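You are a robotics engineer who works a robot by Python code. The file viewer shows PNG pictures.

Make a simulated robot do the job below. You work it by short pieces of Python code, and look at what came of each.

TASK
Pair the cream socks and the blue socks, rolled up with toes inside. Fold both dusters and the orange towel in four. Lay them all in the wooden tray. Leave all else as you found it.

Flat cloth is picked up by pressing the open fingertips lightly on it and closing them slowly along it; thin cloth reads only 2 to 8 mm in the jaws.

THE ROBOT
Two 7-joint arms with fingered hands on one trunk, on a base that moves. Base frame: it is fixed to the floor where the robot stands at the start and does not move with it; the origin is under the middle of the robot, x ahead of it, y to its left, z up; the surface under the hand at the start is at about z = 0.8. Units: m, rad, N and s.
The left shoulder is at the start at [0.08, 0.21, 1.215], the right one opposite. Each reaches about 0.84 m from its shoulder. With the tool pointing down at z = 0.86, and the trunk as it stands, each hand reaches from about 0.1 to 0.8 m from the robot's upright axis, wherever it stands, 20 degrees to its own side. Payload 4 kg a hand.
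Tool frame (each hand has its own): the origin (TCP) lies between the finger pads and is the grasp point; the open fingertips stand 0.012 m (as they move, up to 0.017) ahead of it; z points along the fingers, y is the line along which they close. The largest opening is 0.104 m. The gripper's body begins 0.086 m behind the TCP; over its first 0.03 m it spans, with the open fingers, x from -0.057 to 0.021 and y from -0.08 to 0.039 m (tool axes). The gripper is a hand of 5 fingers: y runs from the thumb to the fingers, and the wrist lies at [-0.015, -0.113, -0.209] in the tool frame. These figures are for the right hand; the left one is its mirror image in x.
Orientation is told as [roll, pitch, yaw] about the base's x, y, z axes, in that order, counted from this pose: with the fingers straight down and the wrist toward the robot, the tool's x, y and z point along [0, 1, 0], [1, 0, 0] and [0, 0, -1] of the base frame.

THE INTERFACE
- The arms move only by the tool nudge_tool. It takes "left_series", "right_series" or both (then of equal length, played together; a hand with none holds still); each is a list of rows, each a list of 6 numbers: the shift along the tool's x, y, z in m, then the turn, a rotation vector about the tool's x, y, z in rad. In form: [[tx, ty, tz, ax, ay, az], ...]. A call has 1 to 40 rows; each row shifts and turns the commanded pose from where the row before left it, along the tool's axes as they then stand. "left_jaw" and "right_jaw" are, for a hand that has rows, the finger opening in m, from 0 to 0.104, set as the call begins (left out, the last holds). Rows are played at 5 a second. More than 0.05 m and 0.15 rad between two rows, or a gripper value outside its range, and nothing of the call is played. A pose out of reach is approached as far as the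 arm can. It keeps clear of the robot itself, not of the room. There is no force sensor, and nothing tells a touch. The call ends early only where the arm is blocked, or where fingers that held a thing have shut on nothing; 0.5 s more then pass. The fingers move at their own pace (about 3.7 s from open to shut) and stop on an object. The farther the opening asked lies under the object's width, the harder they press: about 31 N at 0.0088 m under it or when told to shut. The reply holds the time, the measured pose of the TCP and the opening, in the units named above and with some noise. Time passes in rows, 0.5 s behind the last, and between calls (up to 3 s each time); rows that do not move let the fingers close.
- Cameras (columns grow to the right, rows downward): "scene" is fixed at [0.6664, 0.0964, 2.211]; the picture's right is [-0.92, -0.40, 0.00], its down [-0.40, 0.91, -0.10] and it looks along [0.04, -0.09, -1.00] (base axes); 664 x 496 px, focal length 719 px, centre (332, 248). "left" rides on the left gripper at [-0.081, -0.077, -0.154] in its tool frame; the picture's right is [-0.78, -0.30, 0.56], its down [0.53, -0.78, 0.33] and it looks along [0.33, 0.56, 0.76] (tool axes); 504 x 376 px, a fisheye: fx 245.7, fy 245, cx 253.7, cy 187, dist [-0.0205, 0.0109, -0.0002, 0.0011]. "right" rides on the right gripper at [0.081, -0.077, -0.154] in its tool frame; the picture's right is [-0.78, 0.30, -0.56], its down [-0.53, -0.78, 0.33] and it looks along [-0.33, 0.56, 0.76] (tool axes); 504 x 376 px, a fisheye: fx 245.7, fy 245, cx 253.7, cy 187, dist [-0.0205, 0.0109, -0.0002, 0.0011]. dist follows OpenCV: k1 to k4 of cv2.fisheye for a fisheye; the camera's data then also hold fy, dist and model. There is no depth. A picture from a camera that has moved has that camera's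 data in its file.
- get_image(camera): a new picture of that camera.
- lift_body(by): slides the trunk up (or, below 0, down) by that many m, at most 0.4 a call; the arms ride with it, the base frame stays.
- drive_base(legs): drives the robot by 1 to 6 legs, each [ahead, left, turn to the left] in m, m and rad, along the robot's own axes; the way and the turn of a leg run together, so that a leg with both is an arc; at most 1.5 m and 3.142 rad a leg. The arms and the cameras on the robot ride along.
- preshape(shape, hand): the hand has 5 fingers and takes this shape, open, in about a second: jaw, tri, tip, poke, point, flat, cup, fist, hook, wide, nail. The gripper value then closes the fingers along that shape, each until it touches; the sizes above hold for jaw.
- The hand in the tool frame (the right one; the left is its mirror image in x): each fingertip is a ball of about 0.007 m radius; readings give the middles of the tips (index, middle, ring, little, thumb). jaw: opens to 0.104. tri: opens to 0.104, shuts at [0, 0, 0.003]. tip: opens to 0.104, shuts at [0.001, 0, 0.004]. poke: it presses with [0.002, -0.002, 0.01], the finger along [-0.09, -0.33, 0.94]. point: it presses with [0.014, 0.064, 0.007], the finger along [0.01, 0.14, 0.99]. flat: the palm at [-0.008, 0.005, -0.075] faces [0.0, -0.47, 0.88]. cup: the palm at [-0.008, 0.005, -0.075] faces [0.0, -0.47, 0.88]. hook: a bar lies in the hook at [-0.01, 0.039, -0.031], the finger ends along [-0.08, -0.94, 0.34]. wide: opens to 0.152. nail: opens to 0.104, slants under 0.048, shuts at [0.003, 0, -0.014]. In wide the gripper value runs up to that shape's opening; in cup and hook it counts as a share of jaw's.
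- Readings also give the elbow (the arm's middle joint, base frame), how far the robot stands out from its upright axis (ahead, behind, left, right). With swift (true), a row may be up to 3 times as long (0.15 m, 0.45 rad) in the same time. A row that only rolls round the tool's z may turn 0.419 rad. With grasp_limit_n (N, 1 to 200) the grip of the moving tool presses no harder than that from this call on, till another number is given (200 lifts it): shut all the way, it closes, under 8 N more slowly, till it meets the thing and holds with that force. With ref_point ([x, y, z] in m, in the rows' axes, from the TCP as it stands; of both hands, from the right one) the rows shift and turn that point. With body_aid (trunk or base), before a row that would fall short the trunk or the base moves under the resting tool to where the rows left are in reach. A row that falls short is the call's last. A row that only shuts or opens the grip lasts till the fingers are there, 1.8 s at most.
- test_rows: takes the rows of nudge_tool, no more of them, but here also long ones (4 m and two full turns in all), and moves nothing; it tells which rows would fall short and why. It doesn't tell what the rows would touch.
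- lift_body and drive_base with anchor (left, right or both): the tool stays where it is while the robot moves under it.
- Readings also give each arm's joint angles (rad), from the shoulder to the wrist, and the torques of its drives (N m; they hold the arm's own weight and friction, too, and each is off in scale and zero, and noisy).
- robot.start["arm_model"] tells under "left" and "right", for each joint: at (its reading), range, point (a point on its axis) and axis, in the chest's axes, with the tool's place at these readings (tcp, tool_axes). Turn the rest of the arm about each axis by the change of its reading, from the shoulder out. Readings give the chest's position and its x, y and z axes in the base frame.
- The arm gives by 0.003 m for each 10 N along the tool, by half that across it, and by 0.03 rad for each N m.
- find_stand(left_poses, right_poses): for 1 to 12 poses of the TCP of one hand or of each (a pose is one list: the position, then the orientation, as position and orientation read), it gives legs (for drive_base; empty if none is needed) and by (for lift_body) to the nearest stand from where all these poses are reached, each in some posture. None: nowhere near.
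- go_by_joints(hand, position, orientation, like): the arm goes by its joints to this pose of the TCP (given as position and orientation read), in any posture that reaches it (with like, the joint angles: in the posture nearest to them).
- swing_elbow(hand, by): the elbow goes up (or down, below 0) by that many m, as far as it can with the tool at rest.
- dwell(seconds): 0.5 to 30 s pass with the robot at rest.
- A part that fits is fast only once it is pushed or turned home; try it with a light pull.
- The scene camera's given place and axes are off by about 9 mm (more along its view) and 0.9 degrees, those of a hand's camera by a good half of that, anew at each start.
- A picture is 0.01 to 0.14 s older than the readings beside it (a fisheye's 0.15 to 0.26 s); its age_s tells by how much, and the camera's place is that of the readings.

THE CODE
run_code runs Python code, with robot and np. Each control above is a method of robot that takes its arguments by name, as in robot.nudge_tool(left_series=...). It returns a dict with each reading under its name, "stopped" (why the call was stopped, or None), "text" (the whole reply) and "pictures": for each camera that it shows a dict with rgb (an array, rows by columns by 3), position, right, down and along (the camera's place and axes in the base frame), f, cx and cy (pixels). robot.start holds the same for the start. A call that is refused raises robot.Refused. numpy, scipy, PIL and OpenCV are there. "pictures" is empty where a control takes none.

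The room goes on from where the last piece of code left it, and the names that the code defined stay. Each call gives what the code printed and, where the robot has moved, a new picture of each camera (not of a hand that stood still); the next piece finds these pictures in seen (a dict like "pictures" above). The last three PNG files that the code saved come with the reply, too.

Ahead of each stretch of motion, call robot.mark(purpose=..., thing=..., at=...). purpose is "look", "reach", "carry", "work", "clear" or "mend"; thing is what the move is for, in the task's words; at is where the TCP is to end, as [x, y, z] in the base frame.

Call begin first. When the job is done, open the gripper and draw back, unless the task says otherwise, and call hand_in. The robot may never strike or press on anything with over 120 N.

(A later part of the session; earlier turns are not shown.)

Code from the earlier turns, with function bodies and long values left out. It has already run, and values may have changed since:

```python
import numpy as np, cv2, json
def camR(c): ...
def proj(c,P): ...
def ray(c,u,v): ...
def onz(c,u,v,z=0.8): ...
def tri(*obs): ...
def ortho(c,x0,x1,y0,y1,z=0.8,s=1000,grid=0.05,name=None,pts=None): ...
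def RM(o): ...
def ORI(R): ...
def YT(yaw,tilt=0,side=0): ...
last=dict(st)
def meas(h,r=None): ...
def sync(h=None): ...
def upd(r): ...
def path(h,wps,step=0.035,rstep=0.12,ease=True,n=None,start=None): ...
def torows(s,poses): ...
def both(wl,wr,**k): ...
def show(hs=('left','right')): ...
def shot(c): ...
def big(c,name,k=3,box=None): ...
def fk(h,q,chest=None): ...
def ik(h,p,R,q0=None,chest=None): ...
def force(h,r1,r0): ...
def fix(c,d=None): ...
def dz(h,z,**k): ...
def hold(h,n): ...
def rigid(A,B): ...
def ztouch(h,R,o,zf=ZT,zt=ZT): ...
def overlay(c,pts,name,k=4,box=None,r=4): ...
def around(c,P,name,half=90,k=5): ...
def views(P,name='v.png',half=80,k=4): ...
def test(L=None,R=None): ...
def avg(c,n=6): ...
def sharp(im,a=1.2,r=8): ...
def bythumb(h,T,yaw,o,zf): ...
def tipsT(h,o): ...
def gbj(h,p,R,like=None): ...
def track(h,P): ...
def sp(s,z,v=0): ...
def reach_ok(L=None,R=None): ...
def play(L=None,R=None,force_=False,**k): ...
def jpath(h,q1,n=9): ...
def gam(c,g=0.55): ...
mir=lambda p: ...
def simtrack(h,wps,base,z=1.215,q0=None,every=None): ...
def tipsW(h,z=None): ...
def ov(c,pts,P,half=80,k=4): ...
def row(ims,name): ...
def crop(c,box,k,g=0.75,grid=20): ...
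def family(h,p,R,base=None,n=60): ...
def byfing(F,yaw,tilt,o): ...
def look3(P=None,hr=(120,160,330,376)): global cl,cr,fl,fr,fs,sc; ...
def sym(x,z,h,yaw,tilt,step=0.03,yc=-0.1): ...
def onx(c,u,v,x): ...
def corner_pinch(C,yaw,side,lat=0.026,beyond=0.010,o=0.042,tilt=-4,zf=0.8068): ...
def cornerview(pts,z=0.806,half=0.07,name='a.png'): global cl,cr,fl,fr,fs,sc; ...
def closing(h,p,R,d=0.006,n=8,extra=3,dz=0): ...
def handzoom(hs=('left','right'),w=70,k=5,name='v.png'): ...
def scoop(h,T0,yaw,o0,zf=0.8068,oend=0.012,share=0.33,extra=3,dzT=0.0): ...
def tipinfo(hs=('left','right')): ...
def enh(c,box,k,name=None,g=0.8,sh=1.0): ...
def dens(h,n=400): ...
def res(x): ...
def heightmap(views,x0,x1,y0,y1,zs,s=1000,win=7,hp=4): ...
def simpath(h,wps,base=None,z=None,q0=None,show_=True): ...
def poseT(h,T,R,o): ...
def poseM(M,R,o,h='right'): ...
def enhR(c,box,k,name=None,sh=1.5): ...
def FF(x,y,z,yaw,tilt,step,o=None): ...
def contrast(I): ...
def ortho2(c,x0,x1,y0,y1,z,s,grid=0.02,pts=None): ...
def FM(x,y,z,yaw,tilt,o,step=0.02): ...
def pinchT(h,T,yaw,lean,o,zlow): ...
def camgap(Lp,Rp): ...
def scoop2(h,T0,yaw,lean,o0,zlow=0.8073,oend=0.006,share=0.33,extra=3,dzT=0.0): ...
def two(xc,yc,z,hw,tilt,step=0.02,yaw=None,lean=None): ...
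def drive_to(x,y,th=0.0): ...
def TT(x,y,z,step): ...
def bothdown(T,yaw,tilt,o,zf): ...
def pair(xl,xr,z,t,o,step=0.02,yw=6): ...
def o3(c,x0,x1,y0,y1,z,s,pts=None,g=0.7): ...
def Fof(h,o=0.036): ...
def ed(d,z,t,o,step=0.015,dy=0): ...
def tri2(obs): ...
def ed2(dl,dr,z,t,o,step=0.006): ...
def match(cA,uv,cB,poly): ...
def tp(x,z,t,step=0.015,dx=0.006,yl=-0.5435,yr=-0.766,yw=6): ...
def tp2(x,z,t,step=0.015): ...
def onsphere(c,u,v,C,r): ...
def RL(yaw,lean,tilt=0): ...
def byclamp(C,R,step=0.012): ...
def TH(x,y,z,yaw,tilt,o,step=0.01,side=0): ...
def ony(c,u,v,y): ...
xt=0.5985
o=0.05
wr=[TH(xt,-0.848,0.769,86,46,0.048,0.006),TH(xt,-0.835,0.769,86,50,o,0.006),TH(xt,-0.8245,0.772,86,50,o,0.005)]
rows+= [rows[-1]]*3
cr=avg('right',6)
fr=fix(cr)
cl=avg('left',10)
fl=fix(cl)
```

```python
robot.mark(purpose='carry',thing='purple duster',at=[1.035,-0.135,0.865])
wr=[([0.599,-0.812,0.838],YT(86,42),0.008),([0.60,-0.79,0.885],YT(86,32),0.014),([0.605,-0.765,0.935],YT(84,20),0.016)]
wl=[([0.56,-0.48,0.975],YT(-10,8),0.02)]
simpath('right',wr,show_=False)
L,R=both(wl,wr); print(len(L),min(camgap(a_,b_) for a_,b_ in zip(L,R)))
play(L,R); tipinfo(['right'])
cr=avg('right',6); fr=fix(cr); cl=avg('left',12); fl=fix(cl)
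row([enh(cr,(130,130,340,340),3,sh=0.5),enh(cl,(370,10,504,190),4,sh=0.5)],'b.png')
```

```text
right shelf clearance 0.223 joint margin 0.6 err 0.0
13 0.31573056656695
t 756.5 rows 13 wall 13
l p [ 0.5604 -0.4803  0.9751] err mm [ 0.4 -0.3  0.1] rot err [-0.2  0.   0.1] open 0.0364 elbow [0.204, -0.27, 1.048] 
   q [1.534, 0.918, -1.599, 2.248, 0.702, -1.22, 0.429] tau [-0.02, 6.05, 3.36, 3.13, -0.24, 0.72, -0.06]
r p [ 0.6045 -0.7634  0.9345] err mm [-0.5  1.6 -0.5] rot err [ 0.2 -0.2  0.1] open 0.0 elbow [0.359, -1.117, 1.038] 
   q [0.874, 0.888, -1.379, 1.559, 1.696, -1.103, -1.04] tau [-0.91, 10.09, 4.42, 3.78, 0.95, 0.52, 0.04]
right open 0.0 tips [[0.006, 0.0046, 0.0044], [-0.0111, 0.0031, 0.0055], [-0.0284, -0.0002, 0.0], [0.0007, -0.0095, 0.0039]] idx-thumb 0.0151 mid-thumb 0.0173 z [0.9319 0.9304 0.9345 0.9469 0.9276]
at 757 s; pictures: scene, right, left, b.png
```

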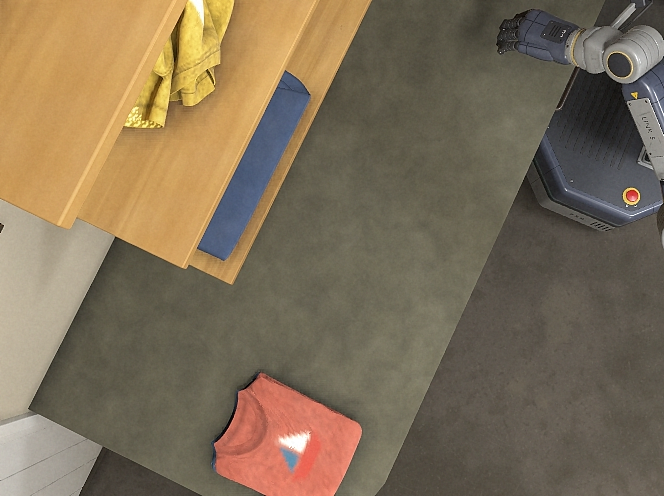

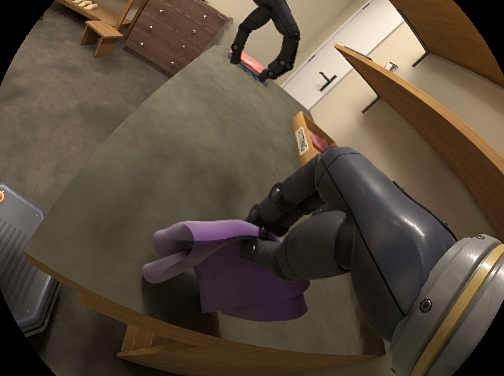

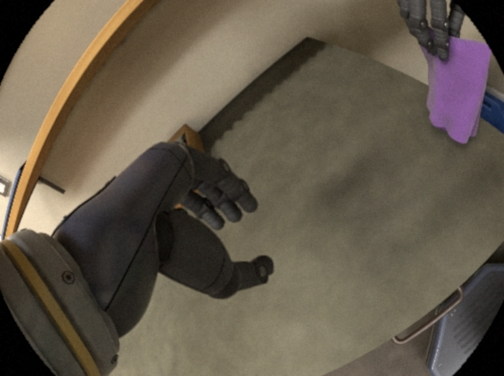

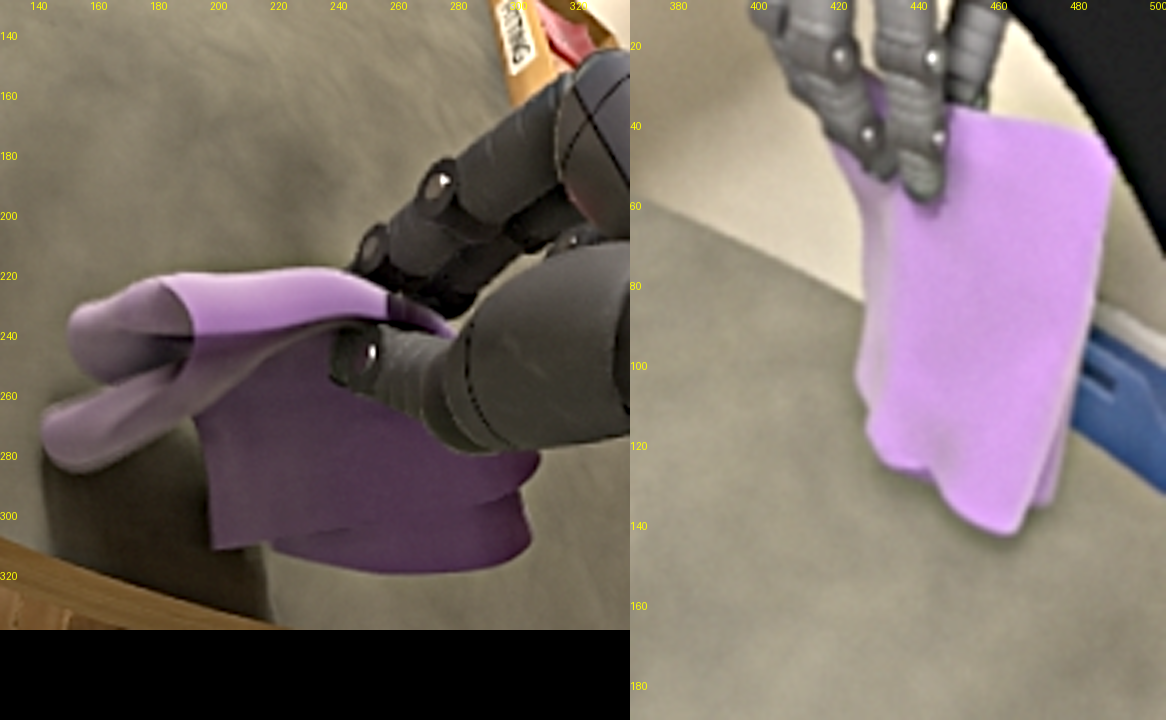

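```python
T=tipsW('right'); C=(T[0]+T[4])/2; print('clamp',C.round(4),'cam',np.round(fr['position'],3))
print('fold near end',tri2([(fr,185,232),(fl,487,45)]))
print('tube top-half end',tri2([(fr,151,240),(fl,464,141)]))
print('tube low-half end',tri2([(fr,142,272),(fl,473,134)]))
print('fold far outer',onsphere(fr,307,282,C,0.058),'inner',onsphere(fr,304,308,C,0.078))
print('bottom far corner',onsphere(fr,198,310,C,0.128))
cr=avg('right',10); enh(cr,(130,200,330,335),6,sh=1.0,g=0.55).save('a.png')
```

```text
clamp [ 0.6011 -0.7639  0.9297] cam [ 0.509 -0.88   1.053]
fold near end (array([ 0.5513, -0.7934,  0.9425]), [array([8.4, 0.9]), array([3.7, 2.8])])
tube top-half end (array([ 0.5515, -0.7366,  0.8264]), [array([2.4, 0.5]), array([1.6, 1.2])])
tube low-half end (array([ 0.5548, -0.7685,  0.8086]), [array([1.8, 0.3]), array([1.1, 0.8])])
fold far outer [array([ 0.635, -0.804,  0.954]), array([ 0.645, -0.798,  0.947])] inner [array([ 0.615, -0.832,  0.966]), array([ 0.665, -0.809,  0.925])]
bottom far corner [array([ 0.538, -0.857,  0.991]), array([ 0.626, -0.788,  0.806])]
at 757 s; pictures: a.png
```

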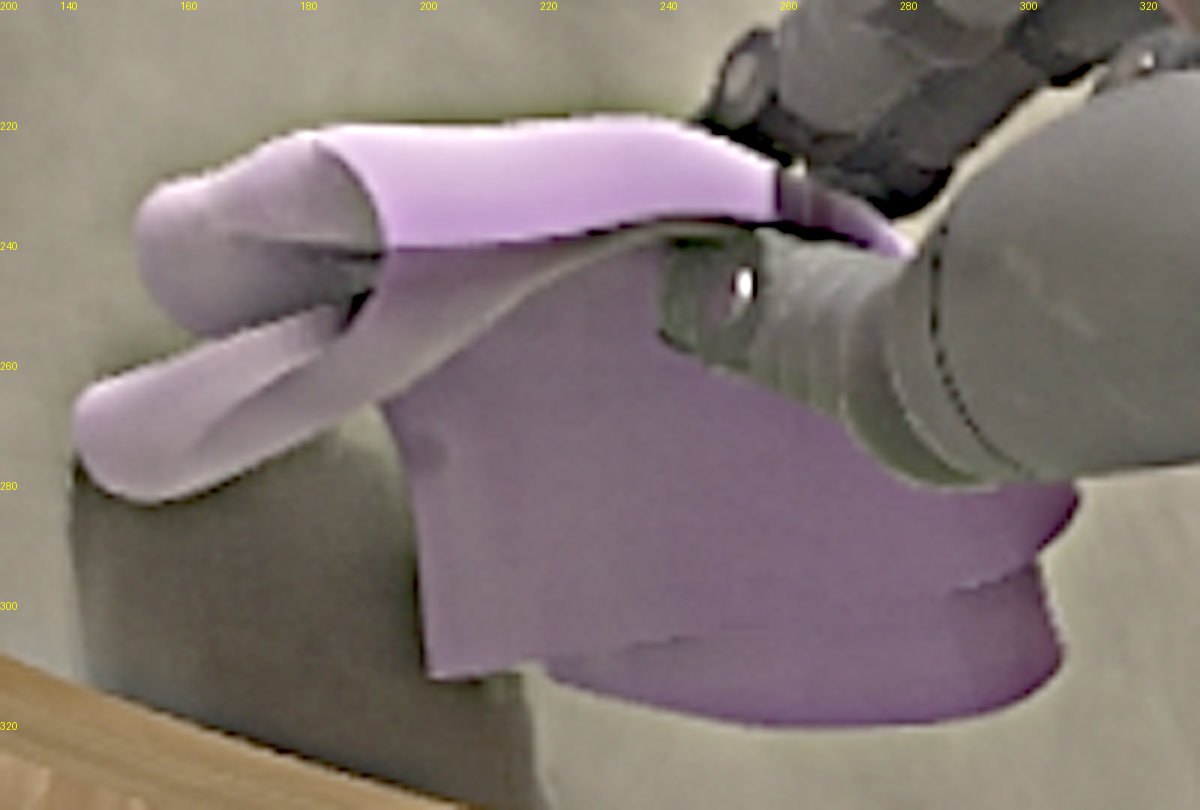

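```python
b0=last['robot x, y, heading']; bt=(0.285,-0.105); yc=-0.135
w1=[([0.62,-0.757,0.958],YT(55,14),0.018),([0.645,yc-bt[1]+b0[1],0.972],YT(0,14),0.018)]
q,*_=simpath('right',w1)
W=[([0.645+bt[0]-b0[0],yc,0.972],YT(0,14)),([0.88,yc,0.968],YT(0,22)),([0.945,yc,0.955],YT(0,25)),([0.985,yc,0.93],YT(0,22)),([1.015,yc,0.90],YT(0,17)),([1.035,yc,0.866],YT(0,10))]
simpath('right',W,base=bt,q0=q)
```

```text
r [ 0.62  -0.757  0.958] [ 0.87  0.88 -1.42  1.84  1.05 -0.97 -0.16] 0.0 elbow [ 0.36 -1.12  1.04] wrist [ 0.54 -0.9   1.13]
r [ 0.645 -0.748  0.972] [ 0.35  0.74 -1.24  1.89 -0.02 -1.59  0.99] 0.0 elbow [ 0.4  -1.01  1.  ] wrist [ 0.48 -0.76  1.15]
right shelf clearance 0.238 joint margin 0.41 err 0.0
r [ 0.788 -0.135  0.972] [ 0.35  0.74 -1.24  1.89 -0.02 -1.59  0.99] 0.0 elbow [ 0.54 -0.4   1.  ] wrist [ 0.63 -0.15  1.15]
r [ 0.88  -0.135  0.968] [ 0.32  0.81 -1.21  1.62 -0.08 -1.29  1.02] 0.0 elbow [ 0.56 -0.4   1.02] wrist [ 0.7  -0.15  1.12]
r [ 0.945 -0.135  0.955] [ 0.25  0.89 -1.18  1.36 -0.09 -1.09  1.07] 0.0 elbow [ 0.58 -0.39  1.04] wrist [ 0.75 -0.15  1.1 ]
r [ 0.985 -0.135  0.93 ] [ 0.16  0.96 -1.14  1.11  0.   -0.96  1.05] 0.0 elbow [ 0.6  -0.37  1.05] wrist [ 0.8  -0.15  1.08]
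r [ 1.015 -0.135  0.9  ] [ 0.05  1.03 -1.1   0.83  0.14 -0.84  0.97] 0.0 elbow [ 0.62 -0.35  1.07] wrist [ 0.85 -0.15  1.07]
r [ 1.035 -0.135  0.866] [-0.1   1.12 -1.02  0.47  0.34 -0.72  0.79] 0.0 elbow [ 0.63 -0.31  1.09] wrist [ 0.89 -0.15  1.05]
right shelf clearance 0.057 joint margin 0.41 err 0.0
at 757 s; pictures: none, as the robot has not moved
```

```python
play(None,path('right',w1,rstep=0.11),quiet=True)
drive_to(*bt); tipinfo(['right']); show()
cr=avg('right',8); fr=fix(cr); cl=avg('left',12); fl=fix(cl); sc=avg('scene',4); fs=fix(sc)
row([enh(cr,(100,60,340,340),3,sh=0.6,g=0.65),enh(cl,(330,0,504,200),3,sh=0.5),crop(sc,(270,100,400,240),5)],'b.png')
row([ortho(c,0.86,1.12,-0.30,0.05,z=0.835,s=2000,grid=0.02) for c in(fl,fr)],'a.png')
```

```text
None [0.2876, -0.1009, 0.016] [0.7046 0.1344 0.9746] [ 0.7876 -0.1315  0.9714]
right open 0.0 tips [[0.006, 0.0046, 0.0044], [-0.0111, 0.0031, 0.0055], [-0.0284, -0.0002, 0.0], [0.0007, -0.0095, 0.0039]] idx-thumb 0.0151 mid-thumb 0.0173 z [0.9682 0.9668 0.9714 0.984  0.9653]
l p [0.7046 0.1344 0.9746] err mm [0. 0. 0.] rot err [0. 0. 0.] open 0.0364 elbow [0.35, 0.345, 1.048] 
   q [1.529, 0.918, -1.597, 2.246, 0.698, -1.223, 0.431] tau [0.75, 6.82, 2.99, 3.05, -0.29, 0.79, -0.14]
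r p [ 0.7876 -0.1315  0.9714] err mm [0. 0. 0.] rot err [0. 0. 0.] open 0.0 elbow [0.554, -0.408, 1.015] 
   q [0.379, 0.789, -1.302, 1.892, 0.009, -1.602, 1.056] tau [-0.25, 9.57, 3.21, 4.6, -0.95, 0.42, -0.02]
at 766 s; pictures: scene, right, left, b.png, a.png
```

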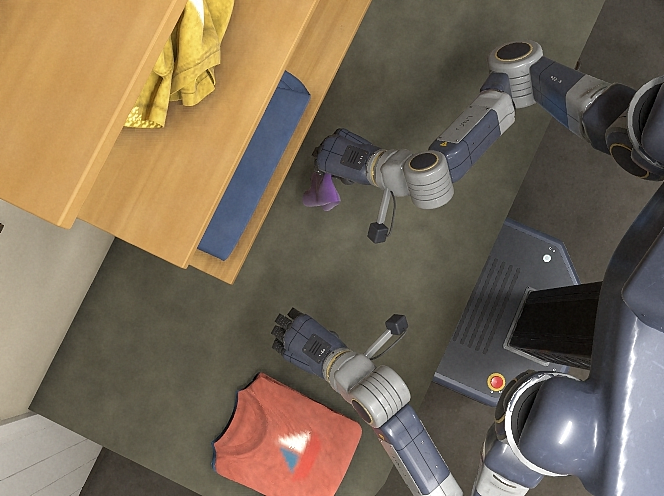

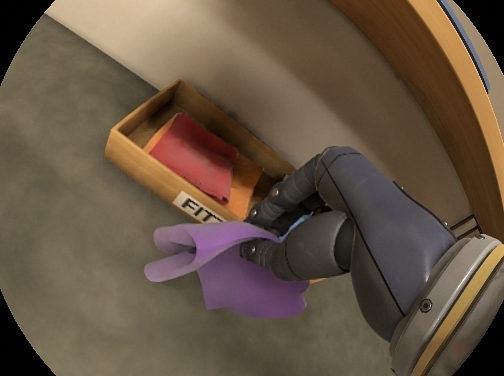

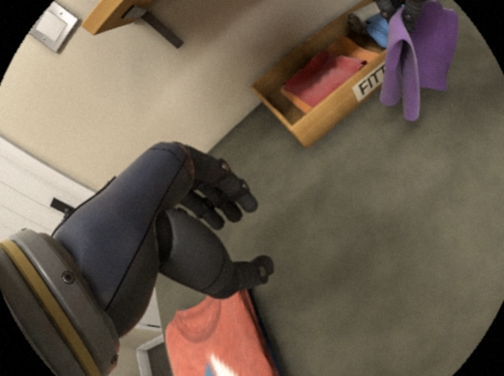

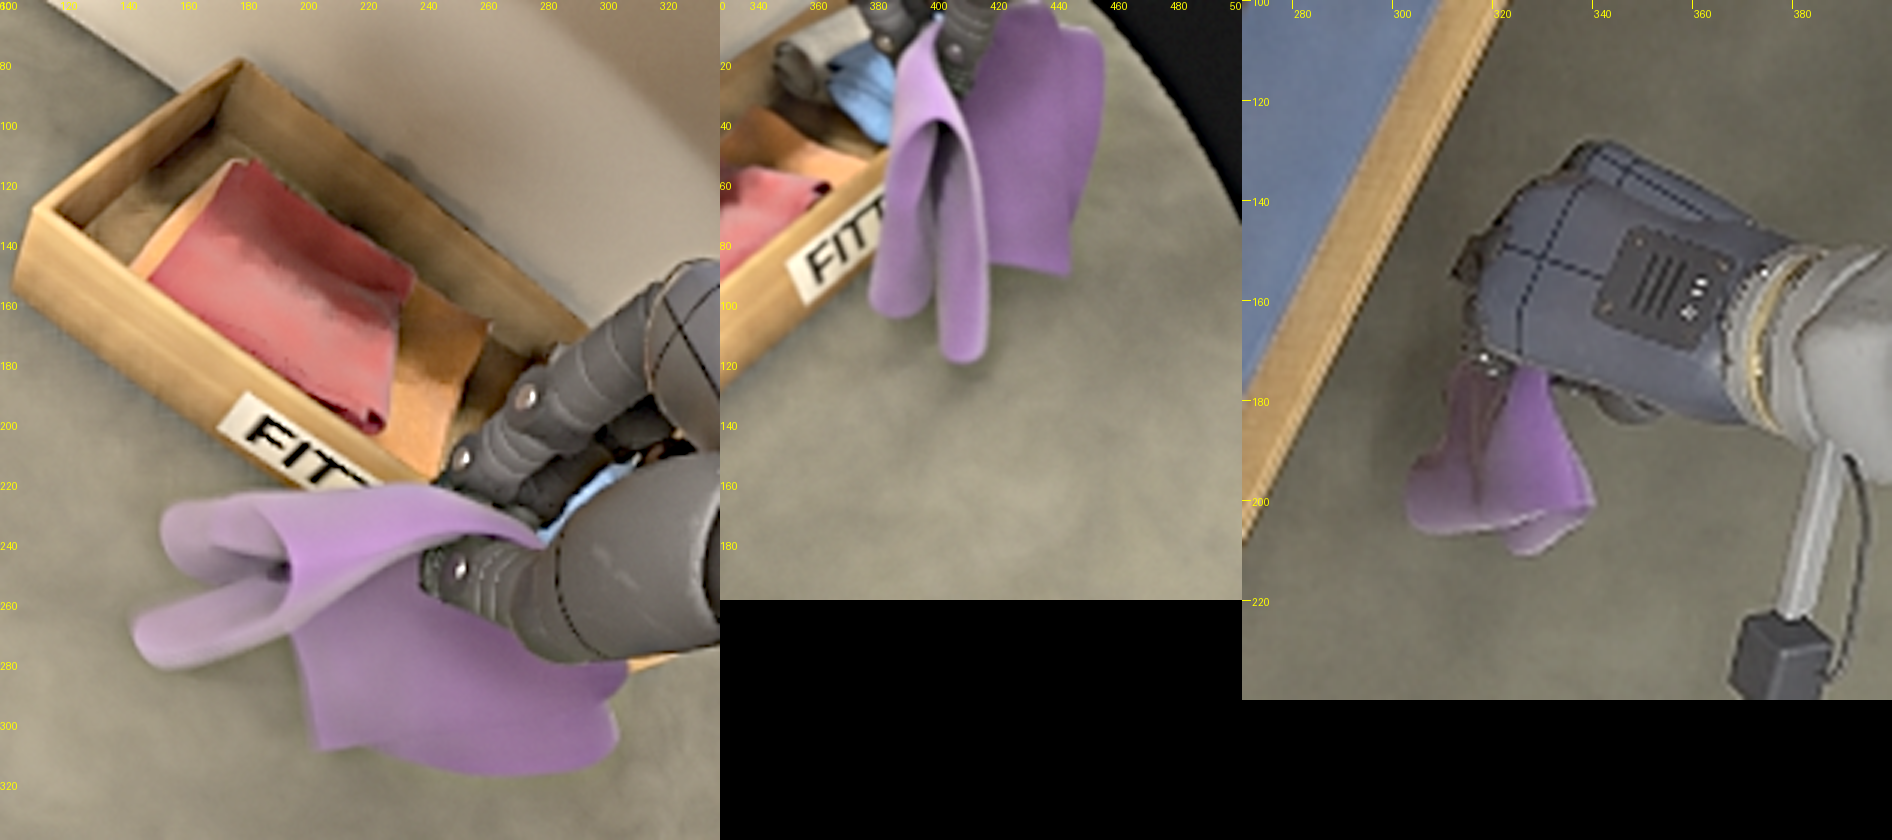

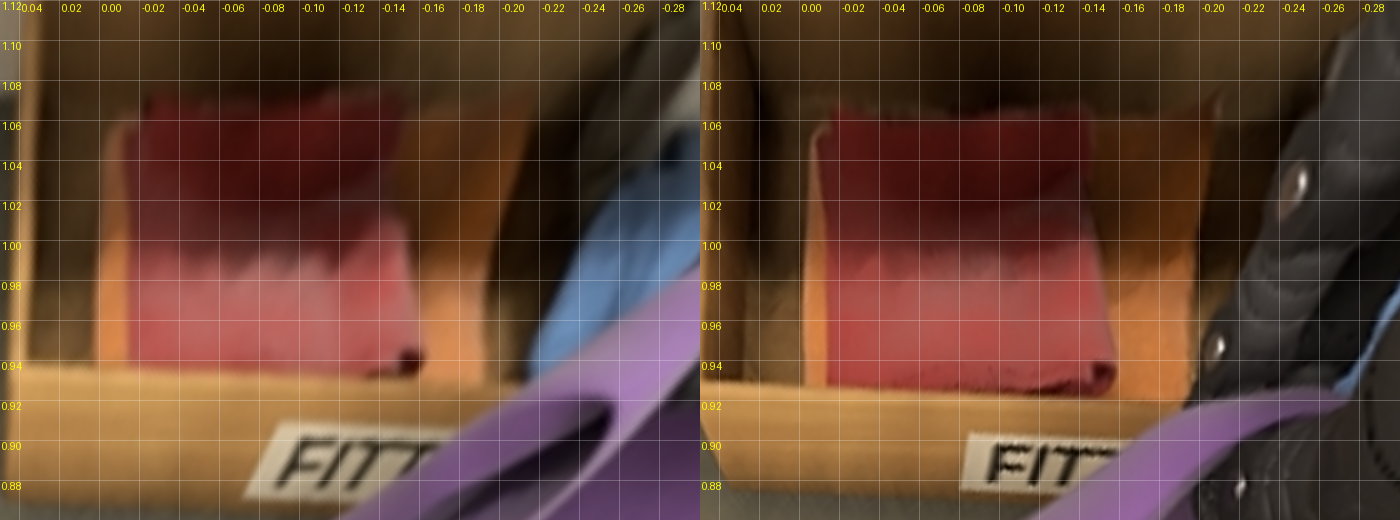

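```python
print(tri2([(fr,152,236),(fl,386,104),(fs,304,203)]),tri2([(fr,146,274),(fl,408,120),(fs,326,210)]),tri2([(fr,202,308),(fl,444,91)]))
yc=-0.122
W=[([0.875,yc,0.966],YT(0,24),0.02),([0.915,yc,0.955],YT(0,27),0.016),([0.955,yc,0.938],YT(0,26),0.014),([0.992,yc,0.914],YT(0,22),0.014)]
W2=[([1.018,yc,0.890],YT(0,18),0.012),([1.033,yc,0.866],YT(0,13),0.01)]
ok=simpath('right',W+W2,show_=False); assert ok[1]>0.06
robot.mark(purpose='carry',thing='purple duster',at=[1.033,yc,0.866])
play(None,path('right',W)); tipinfo(['right'])
cr=avg('right',8); fr=fix(cr); cl=avg('left',12); fl=fix(cl)
row([enh(cr,(90,130,340,370),4,sh=0.6,g=0.65),enh(cl,(290,10,410,130),7,sh=0.5,g=0.7)],'b.png')
```

```text
(array([ 0.8084, -0.0776,  0.8574]), [array([ 4.7, -1.3]), array([-1.1,  2. ]), array([1.5, 1.2])]) (array([ 0.768 , -0.0849,  0.8468]), [array([ 0.3, -3.4]), array([1.8, 0.8]), array([0.5, 0.1])]) (array([ 0.7531, -0.1537,  0.8589]), [array([-0.2, -0.7]), array([0.5, 0. ])])
right shelf clearance 0.07 joint margin 0.47 err 0.0
t 769.5 rows 16 wall 17
r p [ 0.992  -0.1224  0.9144] err mm [ 0.  -0.4  0.4] rot err [ 0.4 -0.1 -0.1] open 0.0 elbow [0.608, -0.366, 1.059] 
   q [0.145, 0.991, -1.206, 1.044, 0.009, -0.92, 1.136] tau [-1.08, 15.06, 3.64, 4.19, -0.99, 0.49, 0.03]
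right open 0.0 tips [[0.006, 0.0046, 0.0044], [-0.0111, 0.0031, 0.0055], [-0.0284, -0.0002, 0.0], [0.0007, -0.0095, 0.0039]] idx-thumb 0.0151 mid-thumb 0.0173 z [0.9121 0.9104 0.9141 0.9263 0.9072]
at 770 s; pictures: scene, right, b.png
```

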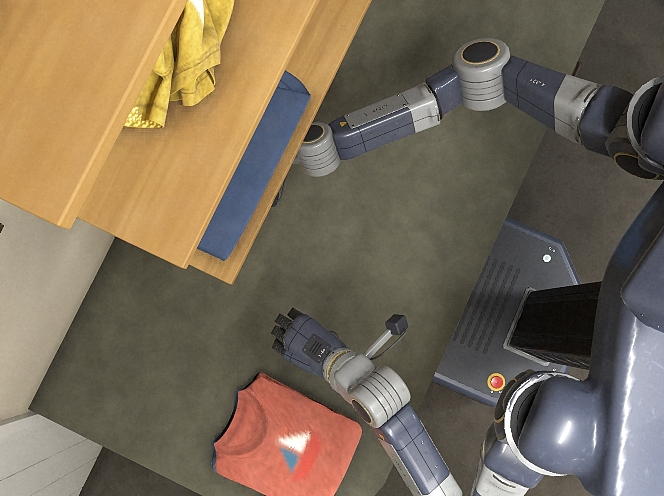

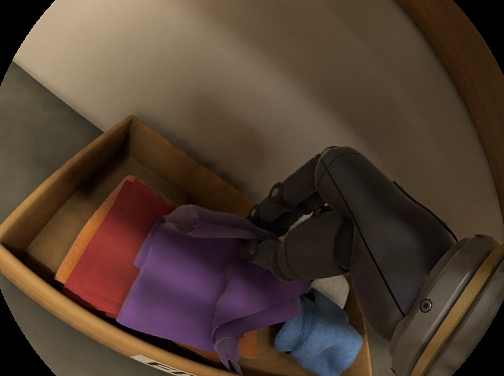

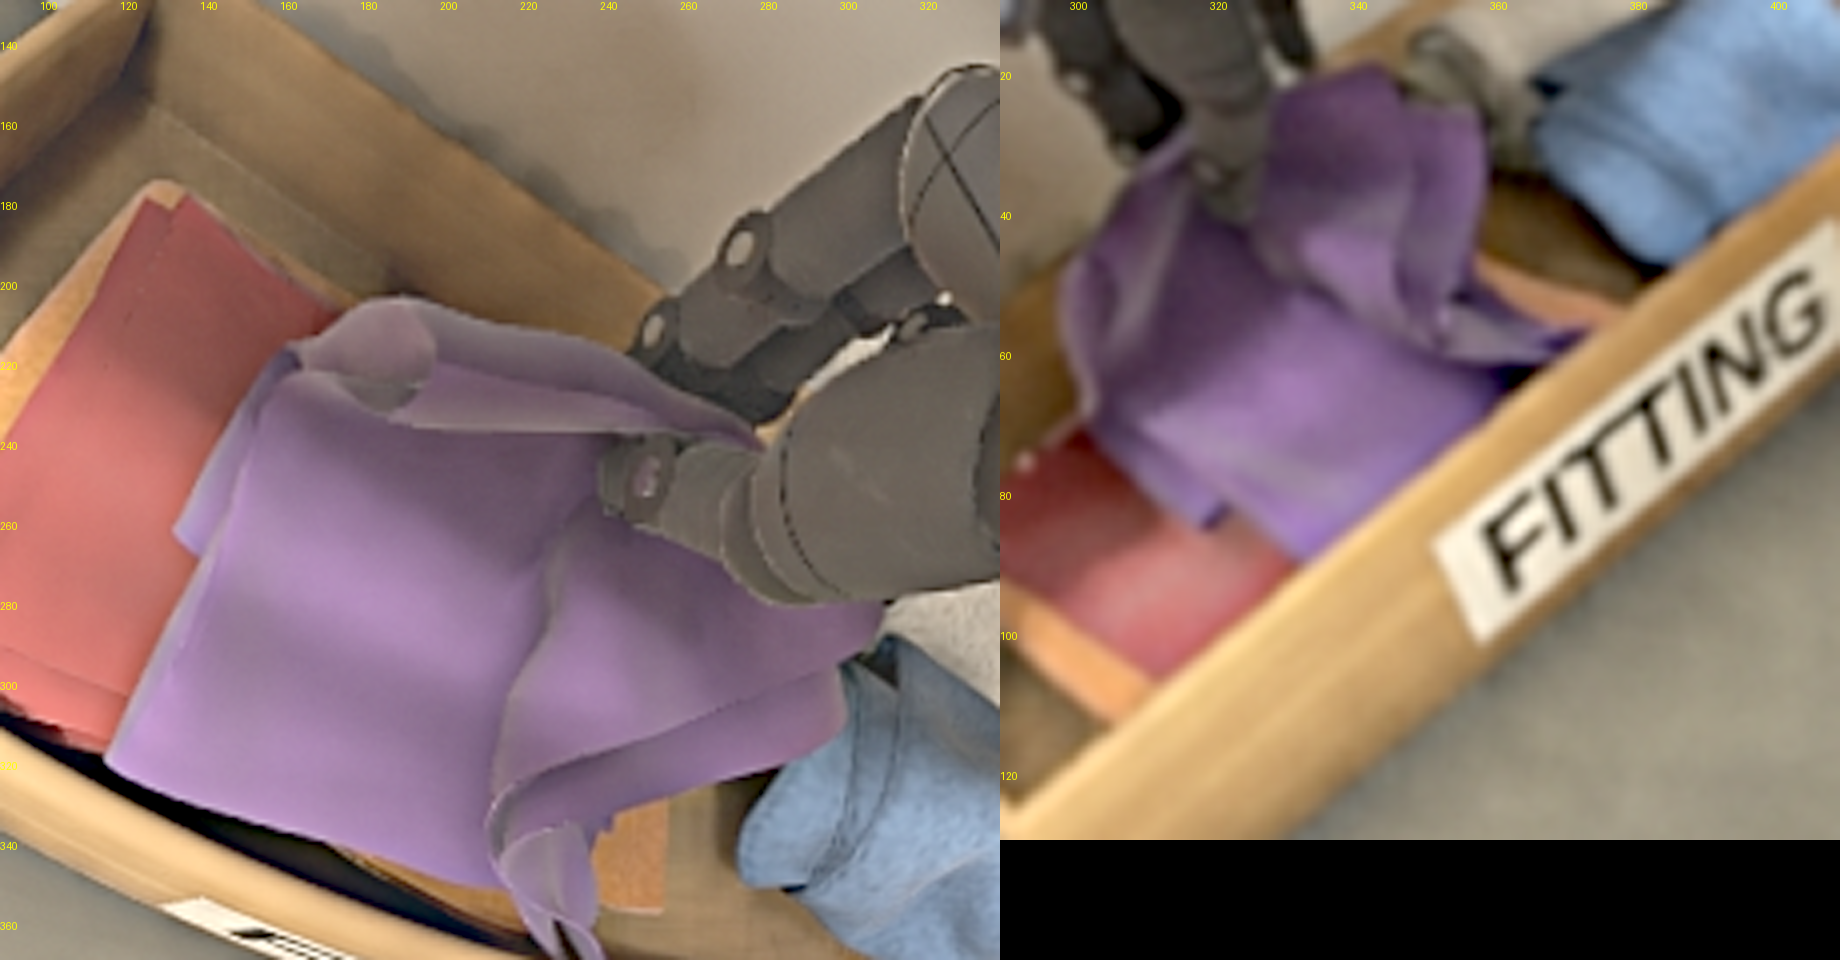

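```python
T=tipsW('right'); C=(T[0]+T[4])/2; print('clamp',C.round(4),'cam',np.round(fr['position'],3))
print('lower half tube end',tri2([(fr,131,262),(fl,318,85)]),[onz(fr,131,262,z).round(3) for z in(0.835,0.845)])
print('upper half tube end',[onz(fr,114,319,z).round(3) for z in(0.835,0.845)])
print('touch',tri2([(fr,160,215),(fl,302,70)]))
print('fold left end',tri2([(fr,190,204),(fl,299,52)]))
print('fold right outer',tri2([(fr,309,283),(fl,343,19)]),'inner',tri2([(fr,298,308),(fl,357,26)]))
print('hem kink',tri2([(fr,211,333),(fl,351,56)]))
enh(cr,(170,270,300,376),9,sh=0.8,g=0.6).save('a.png')
ortho(fr,0.86,1.12,-0.28,0.02,z=0.84,s=3000,grid=0.02,name='b.png')
```

```text
clamp [ 0.9913 -0.119   0.9097] cam [ 0.862 -0.041  1.029]
lower half tube end (array([ 0.9557, -0.0519,  0.8528]), [array([0.1, 0.1]), array([-0.1,  0. ])]) [array([ 0.965, -0.053,  0.835]), array([ 0.96 , -0.052,  0.845])]
upper half tube end [array([ 0.912, -0.058,  0.835]), array([ 0.909, -0.057,  0.845])]
touch (array([ 0.9953, -0.0545,  0.8754]), [array([-0.2, -0.3]), array([ 0.1, -0. ])])
fold left end (array([ 0.9825, -0.0656,  0.9161]), [array([-0.2, -0.3]), array([ 0.1, -0. ])])
fold right outer (array([ 0.9617, -0.1694,  0.9249]), [array([ 0., -0.]), array([-0.,  0.])]) inner (array([ 0.9547, -0.1859,  0.8988]), [array([ 1.3, -0. ]), array([-0.1,  0.5])])
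hem kink (array([ 0.916 , -0.1184,  0.8831]), [array([2.8, 1.4]), array([-0.8,  0.9])])
at 770 s; pictures: a.png, b.png
```

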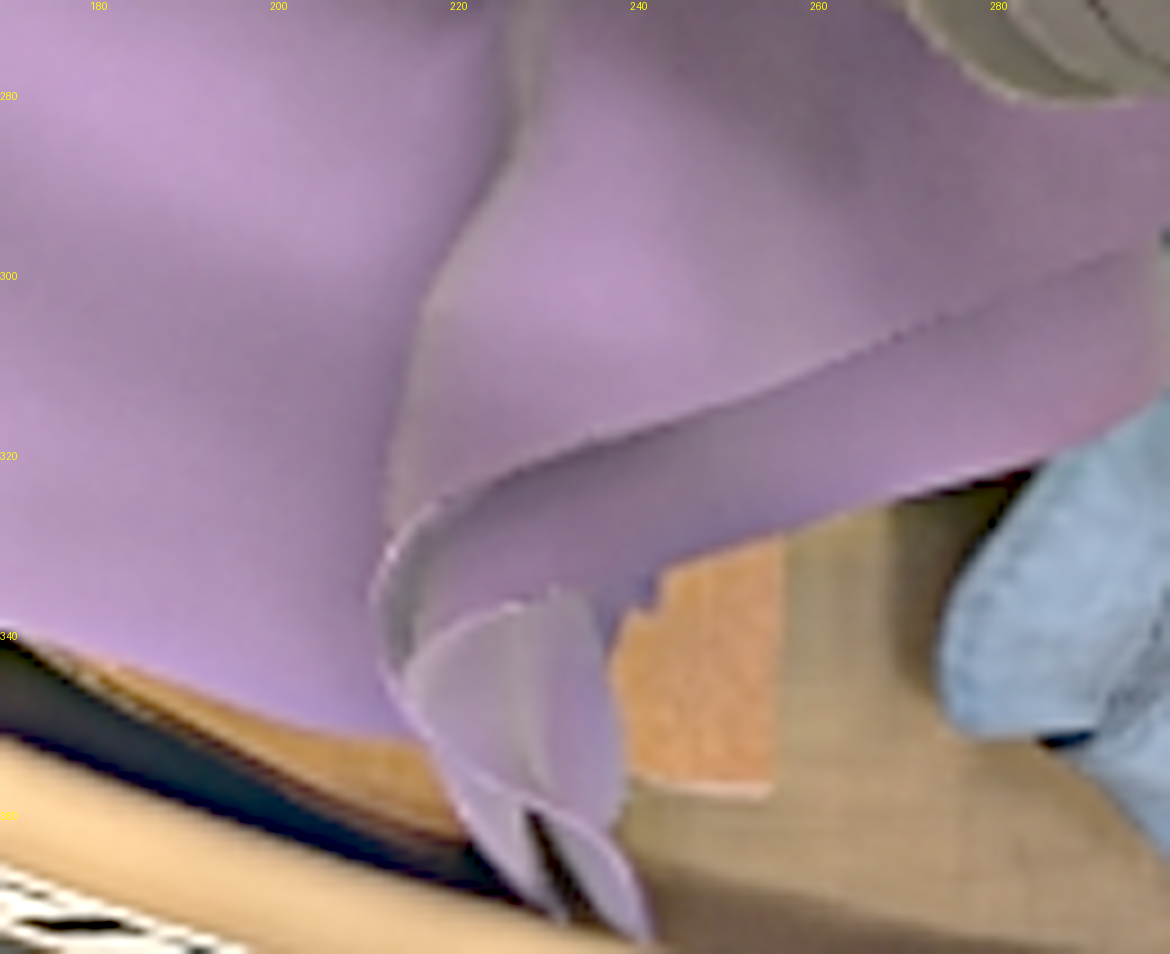

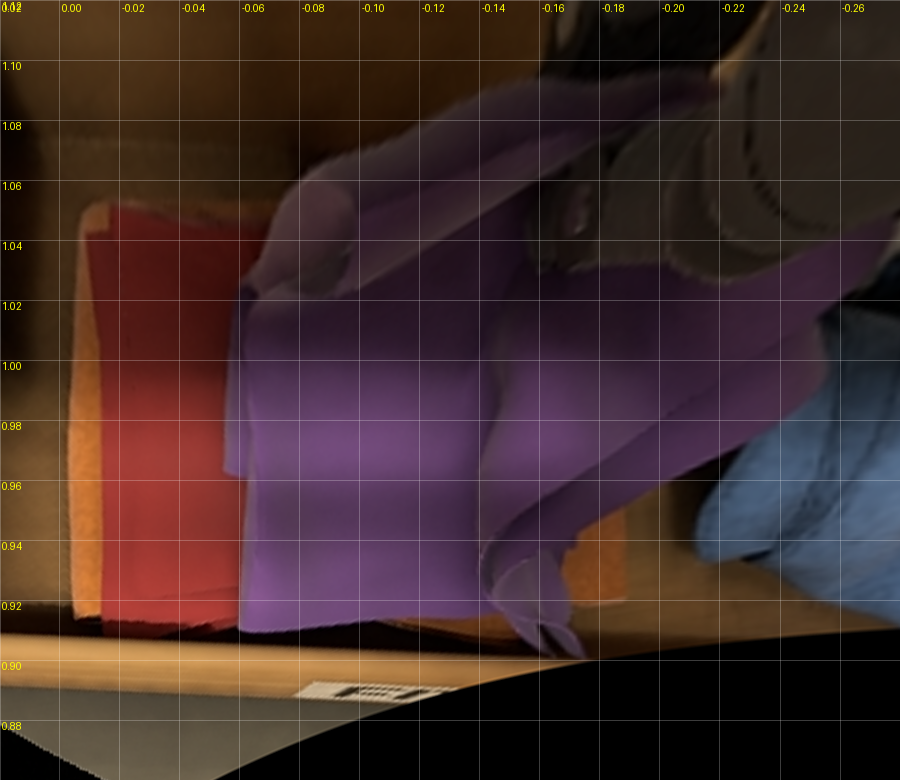

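```python
W=[([1.025,yc-0.003,0.900],YT(12,18),0.01),([1.052,yc-0.005,0.878],YT(18,14),0.009)]
ok=simpath('right',W); assert ok[1]>0.06 and ok[3]<0.002
play(None,path('right',W,rstep=0.07)); tipinfo(['right'])
cr=avg('right',8); fr=fix(cr); cl=avg('left',12); fl=fix(cl)
row([enh(cr,(90,140,340,376),4,sh=0.6,g=0.65),enh(cl,(280,10,400,130),7,sh=0.5,g=0.7)],'a.png')
ortho(fr,0.86,1.12,-0.28,0.02,z=0.845,s=3000,grid=0.02,name='b.png')
```

```text
r [ 1.025 -0.125  0.9  ] [ 0.13  1.08 -1.22  0.81  0.4  -0.64  0.74] 0.0 elbow [ 0.63 -0.36  1.08] wrist [ 0.86 -0.18  1.06]
r [ 1.052 -0.127  0.878] [-0.01  1.16 -1.16  0.45  0.85 -0.49  0.23] 0.0 elbow [ 0.64 -0.33  1.1 ] wrist [ 0.9  -0.19  1.05]
right shelf clearance 0.065 joint margin 0.42 err 0.0
t 772.1 rows 10 wall 16
r p [ 1.0525 -0.1272  0.8784] err mm [ 0.5 -0.2  0.4] rot err [-0.   0.  -0.1] open 0.0 elbow [0.639, -0.33, 1.104] 
   q [0.0, 1.166, -1.155, 0.45, 0.841, -0.494, 0.239] tau [-0.8, 17.84, 1.91, 3.58, -0.05, 0.95, -0.06]
right open 0.0 tips [[0.006, 0.0046, 0.0044], [-0.0111, 0.0031, 0.0055], [-0.0284, -0.0002, 0.0], [0.0007, -0.0095, 0.0039]] idx-thumb 0.0151 mid-thumb 0.0173 z [0.8752 0.8738 0.8784 0.8909 0.8723]
at 772 s; pictures: scene, right, a.png, b.png
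```

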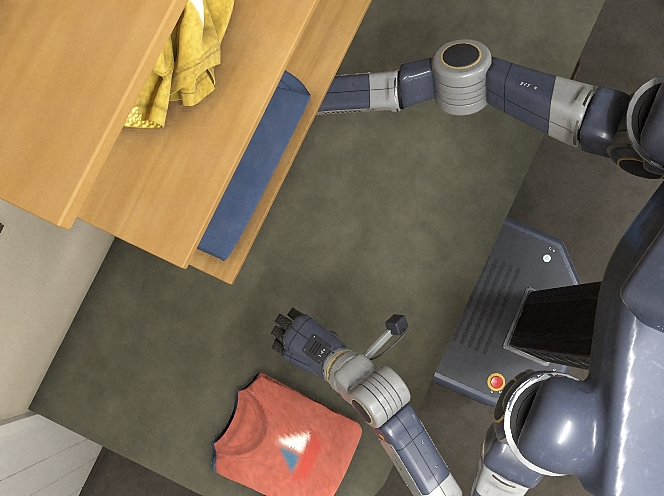

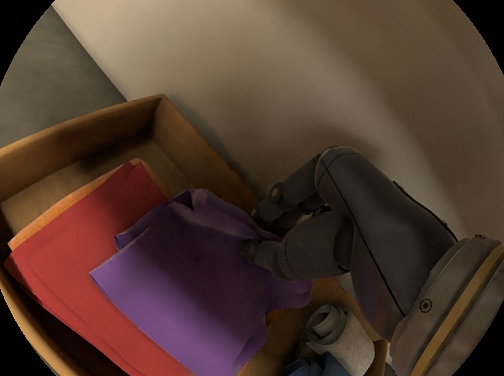

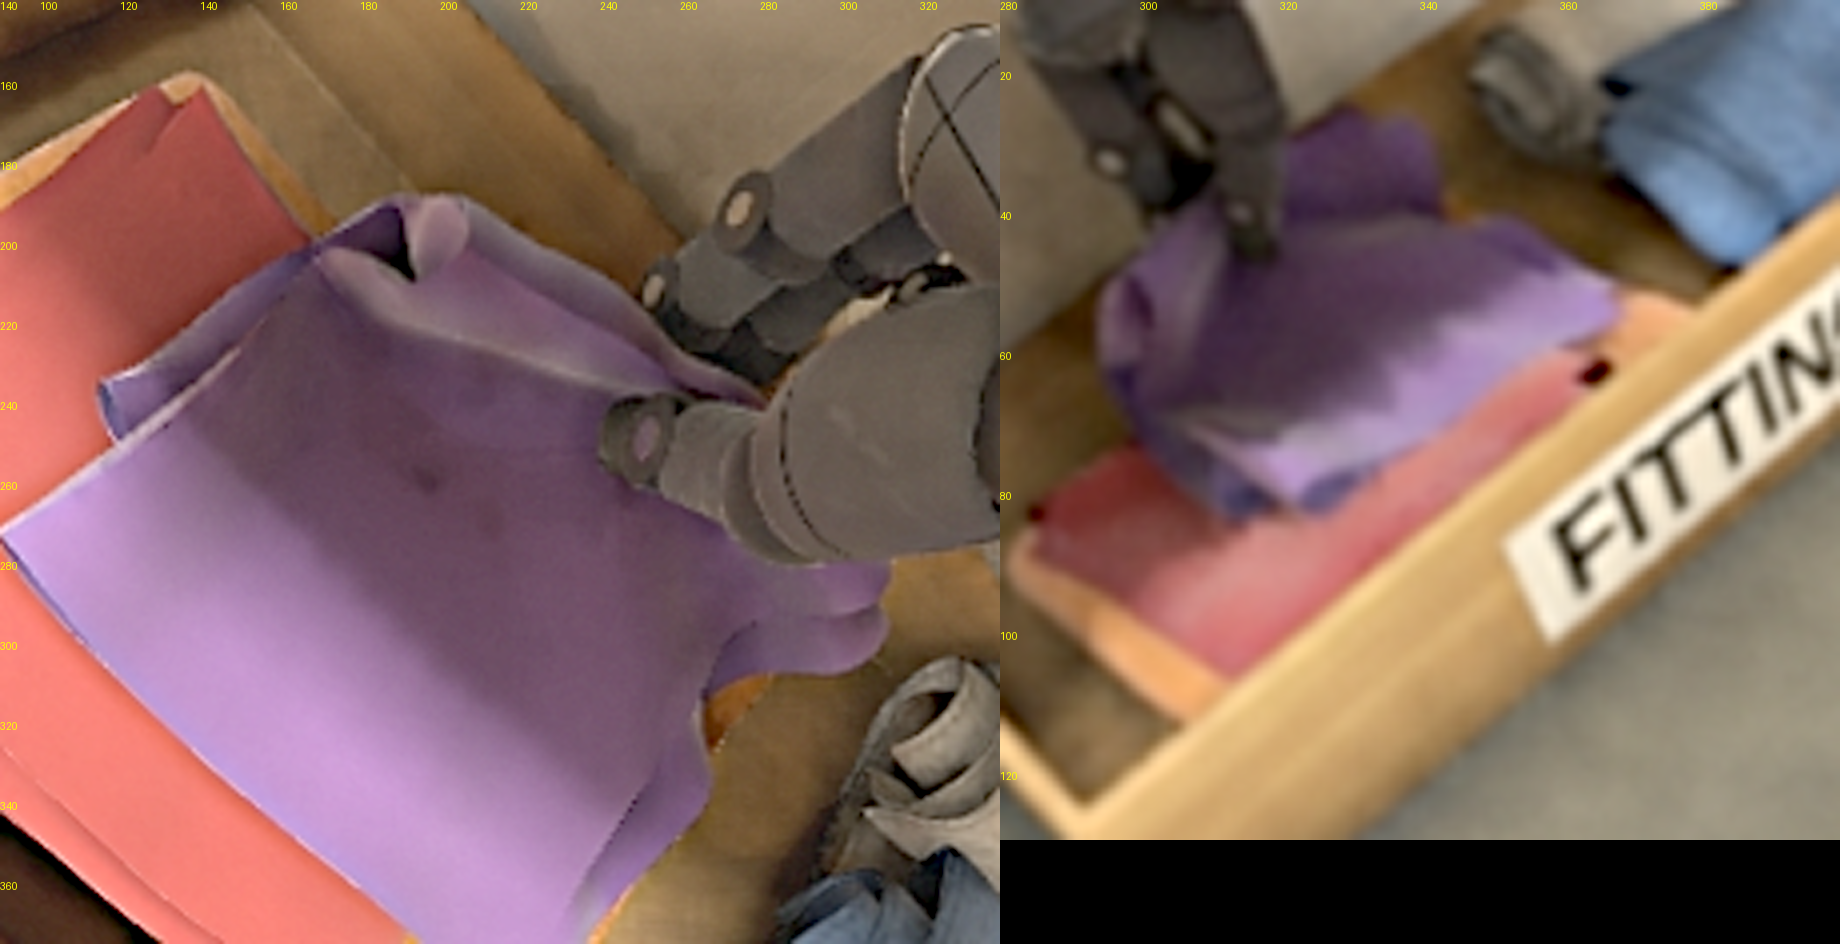

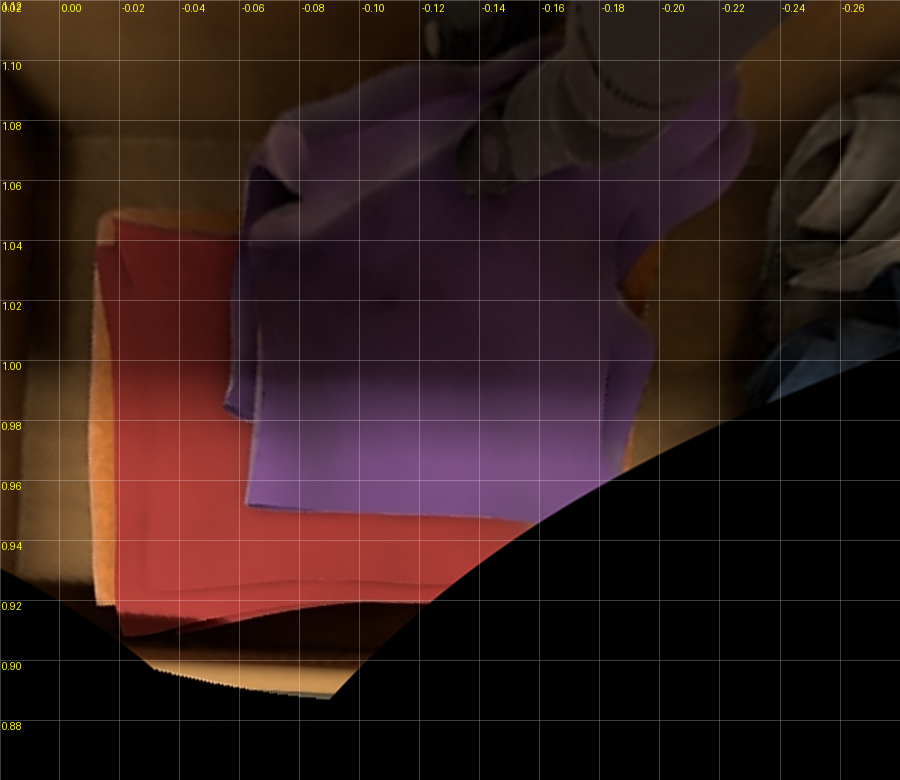

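```python
robot.mark(purpose='mend',thing='purple duster',at=[1.02,-0.127,0.872])
y_=-0.127
W=[([1.02,y_,0.915],YT(18,24),0.013),([0.975,y_,0.951],YT(17,30),0.015),([0.922,y_,0.965],YT(16,27),0.014)]
ok=simpath('right',W); assert ok[1]>0.06 and ok[3]<0.002
play(None,path('right',W,rstep=0.08)); tipinfo(['right'])
cr=avg('right',8); fr=fix(cr); cl=avg('left',12); fl=fix(cl)
row([enh(cr,(90,140,340,376),4,sh=0.6,g=0.65),enh(cl,(290,0,410,120),7,sh=0.5,g=0.7)],'a.png')
ortho(fr,0.86,1.12,-0.28,0.02,z=0.84,s=3000,grid=0.02,name='b.png')
```

```text
r [ 1.02  -0.127  0.915] [ 0.22  1.   -1.15  0.93  0.36 -0.54  0.59] 0.0 elbow [ 0.61 -0.38  1.06] wrist [ 0.85 -0.2   1.06]
r [ 0.975 -0.127  0.951] [ 0.35  0.85 -1.12  1.28  0.11 -0.66  0.7 ] 0.0 elbow [ 0.57 -0.4   1.02] wrist [ 0.79 -0.2   1.08]
r [ 0.922 -0.127  0.965] [ 0.42  0.78 -1.16  1.52  0.09 -0.87  0.69] 0.0 elbow [ 0.55 -0.41  1.01] wrist [ 0.74 -0.2   1.1 ]
right shelf clearance 0.066 joint margin 0.57 err 0.0
t 775.3 rows 14 wall 20
r p [ 0.9215 -0.1279  0.9647] err mm [-0.5 -0.9 -0.3] rot err [ 0.3 -0.   0.1] open 0.0 elbow [0.555, -0.427, 1.025] 
   q [0.464, 0.843, -1.244, 1.518, 0.11, -0.859, 0.778] tau [-0.36, 11.14, 3.97, 5.3, -0.7, 0.91, -0.08]
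right open 0.0 tips [[0.006, 0.0046, 0.0044], [-0.0111, 0.0031, 0.0055], [-0.0284, -0.0002, 0.0], [0.0007, -0.0095, 0.0039]] idx-thumb 0.0151 mid-thumb 0.0173 z [0.9629 0.9612 0.9645 0.9764 0.9569]
at 776 s; pictures: scene, right, a.png, b.png
```

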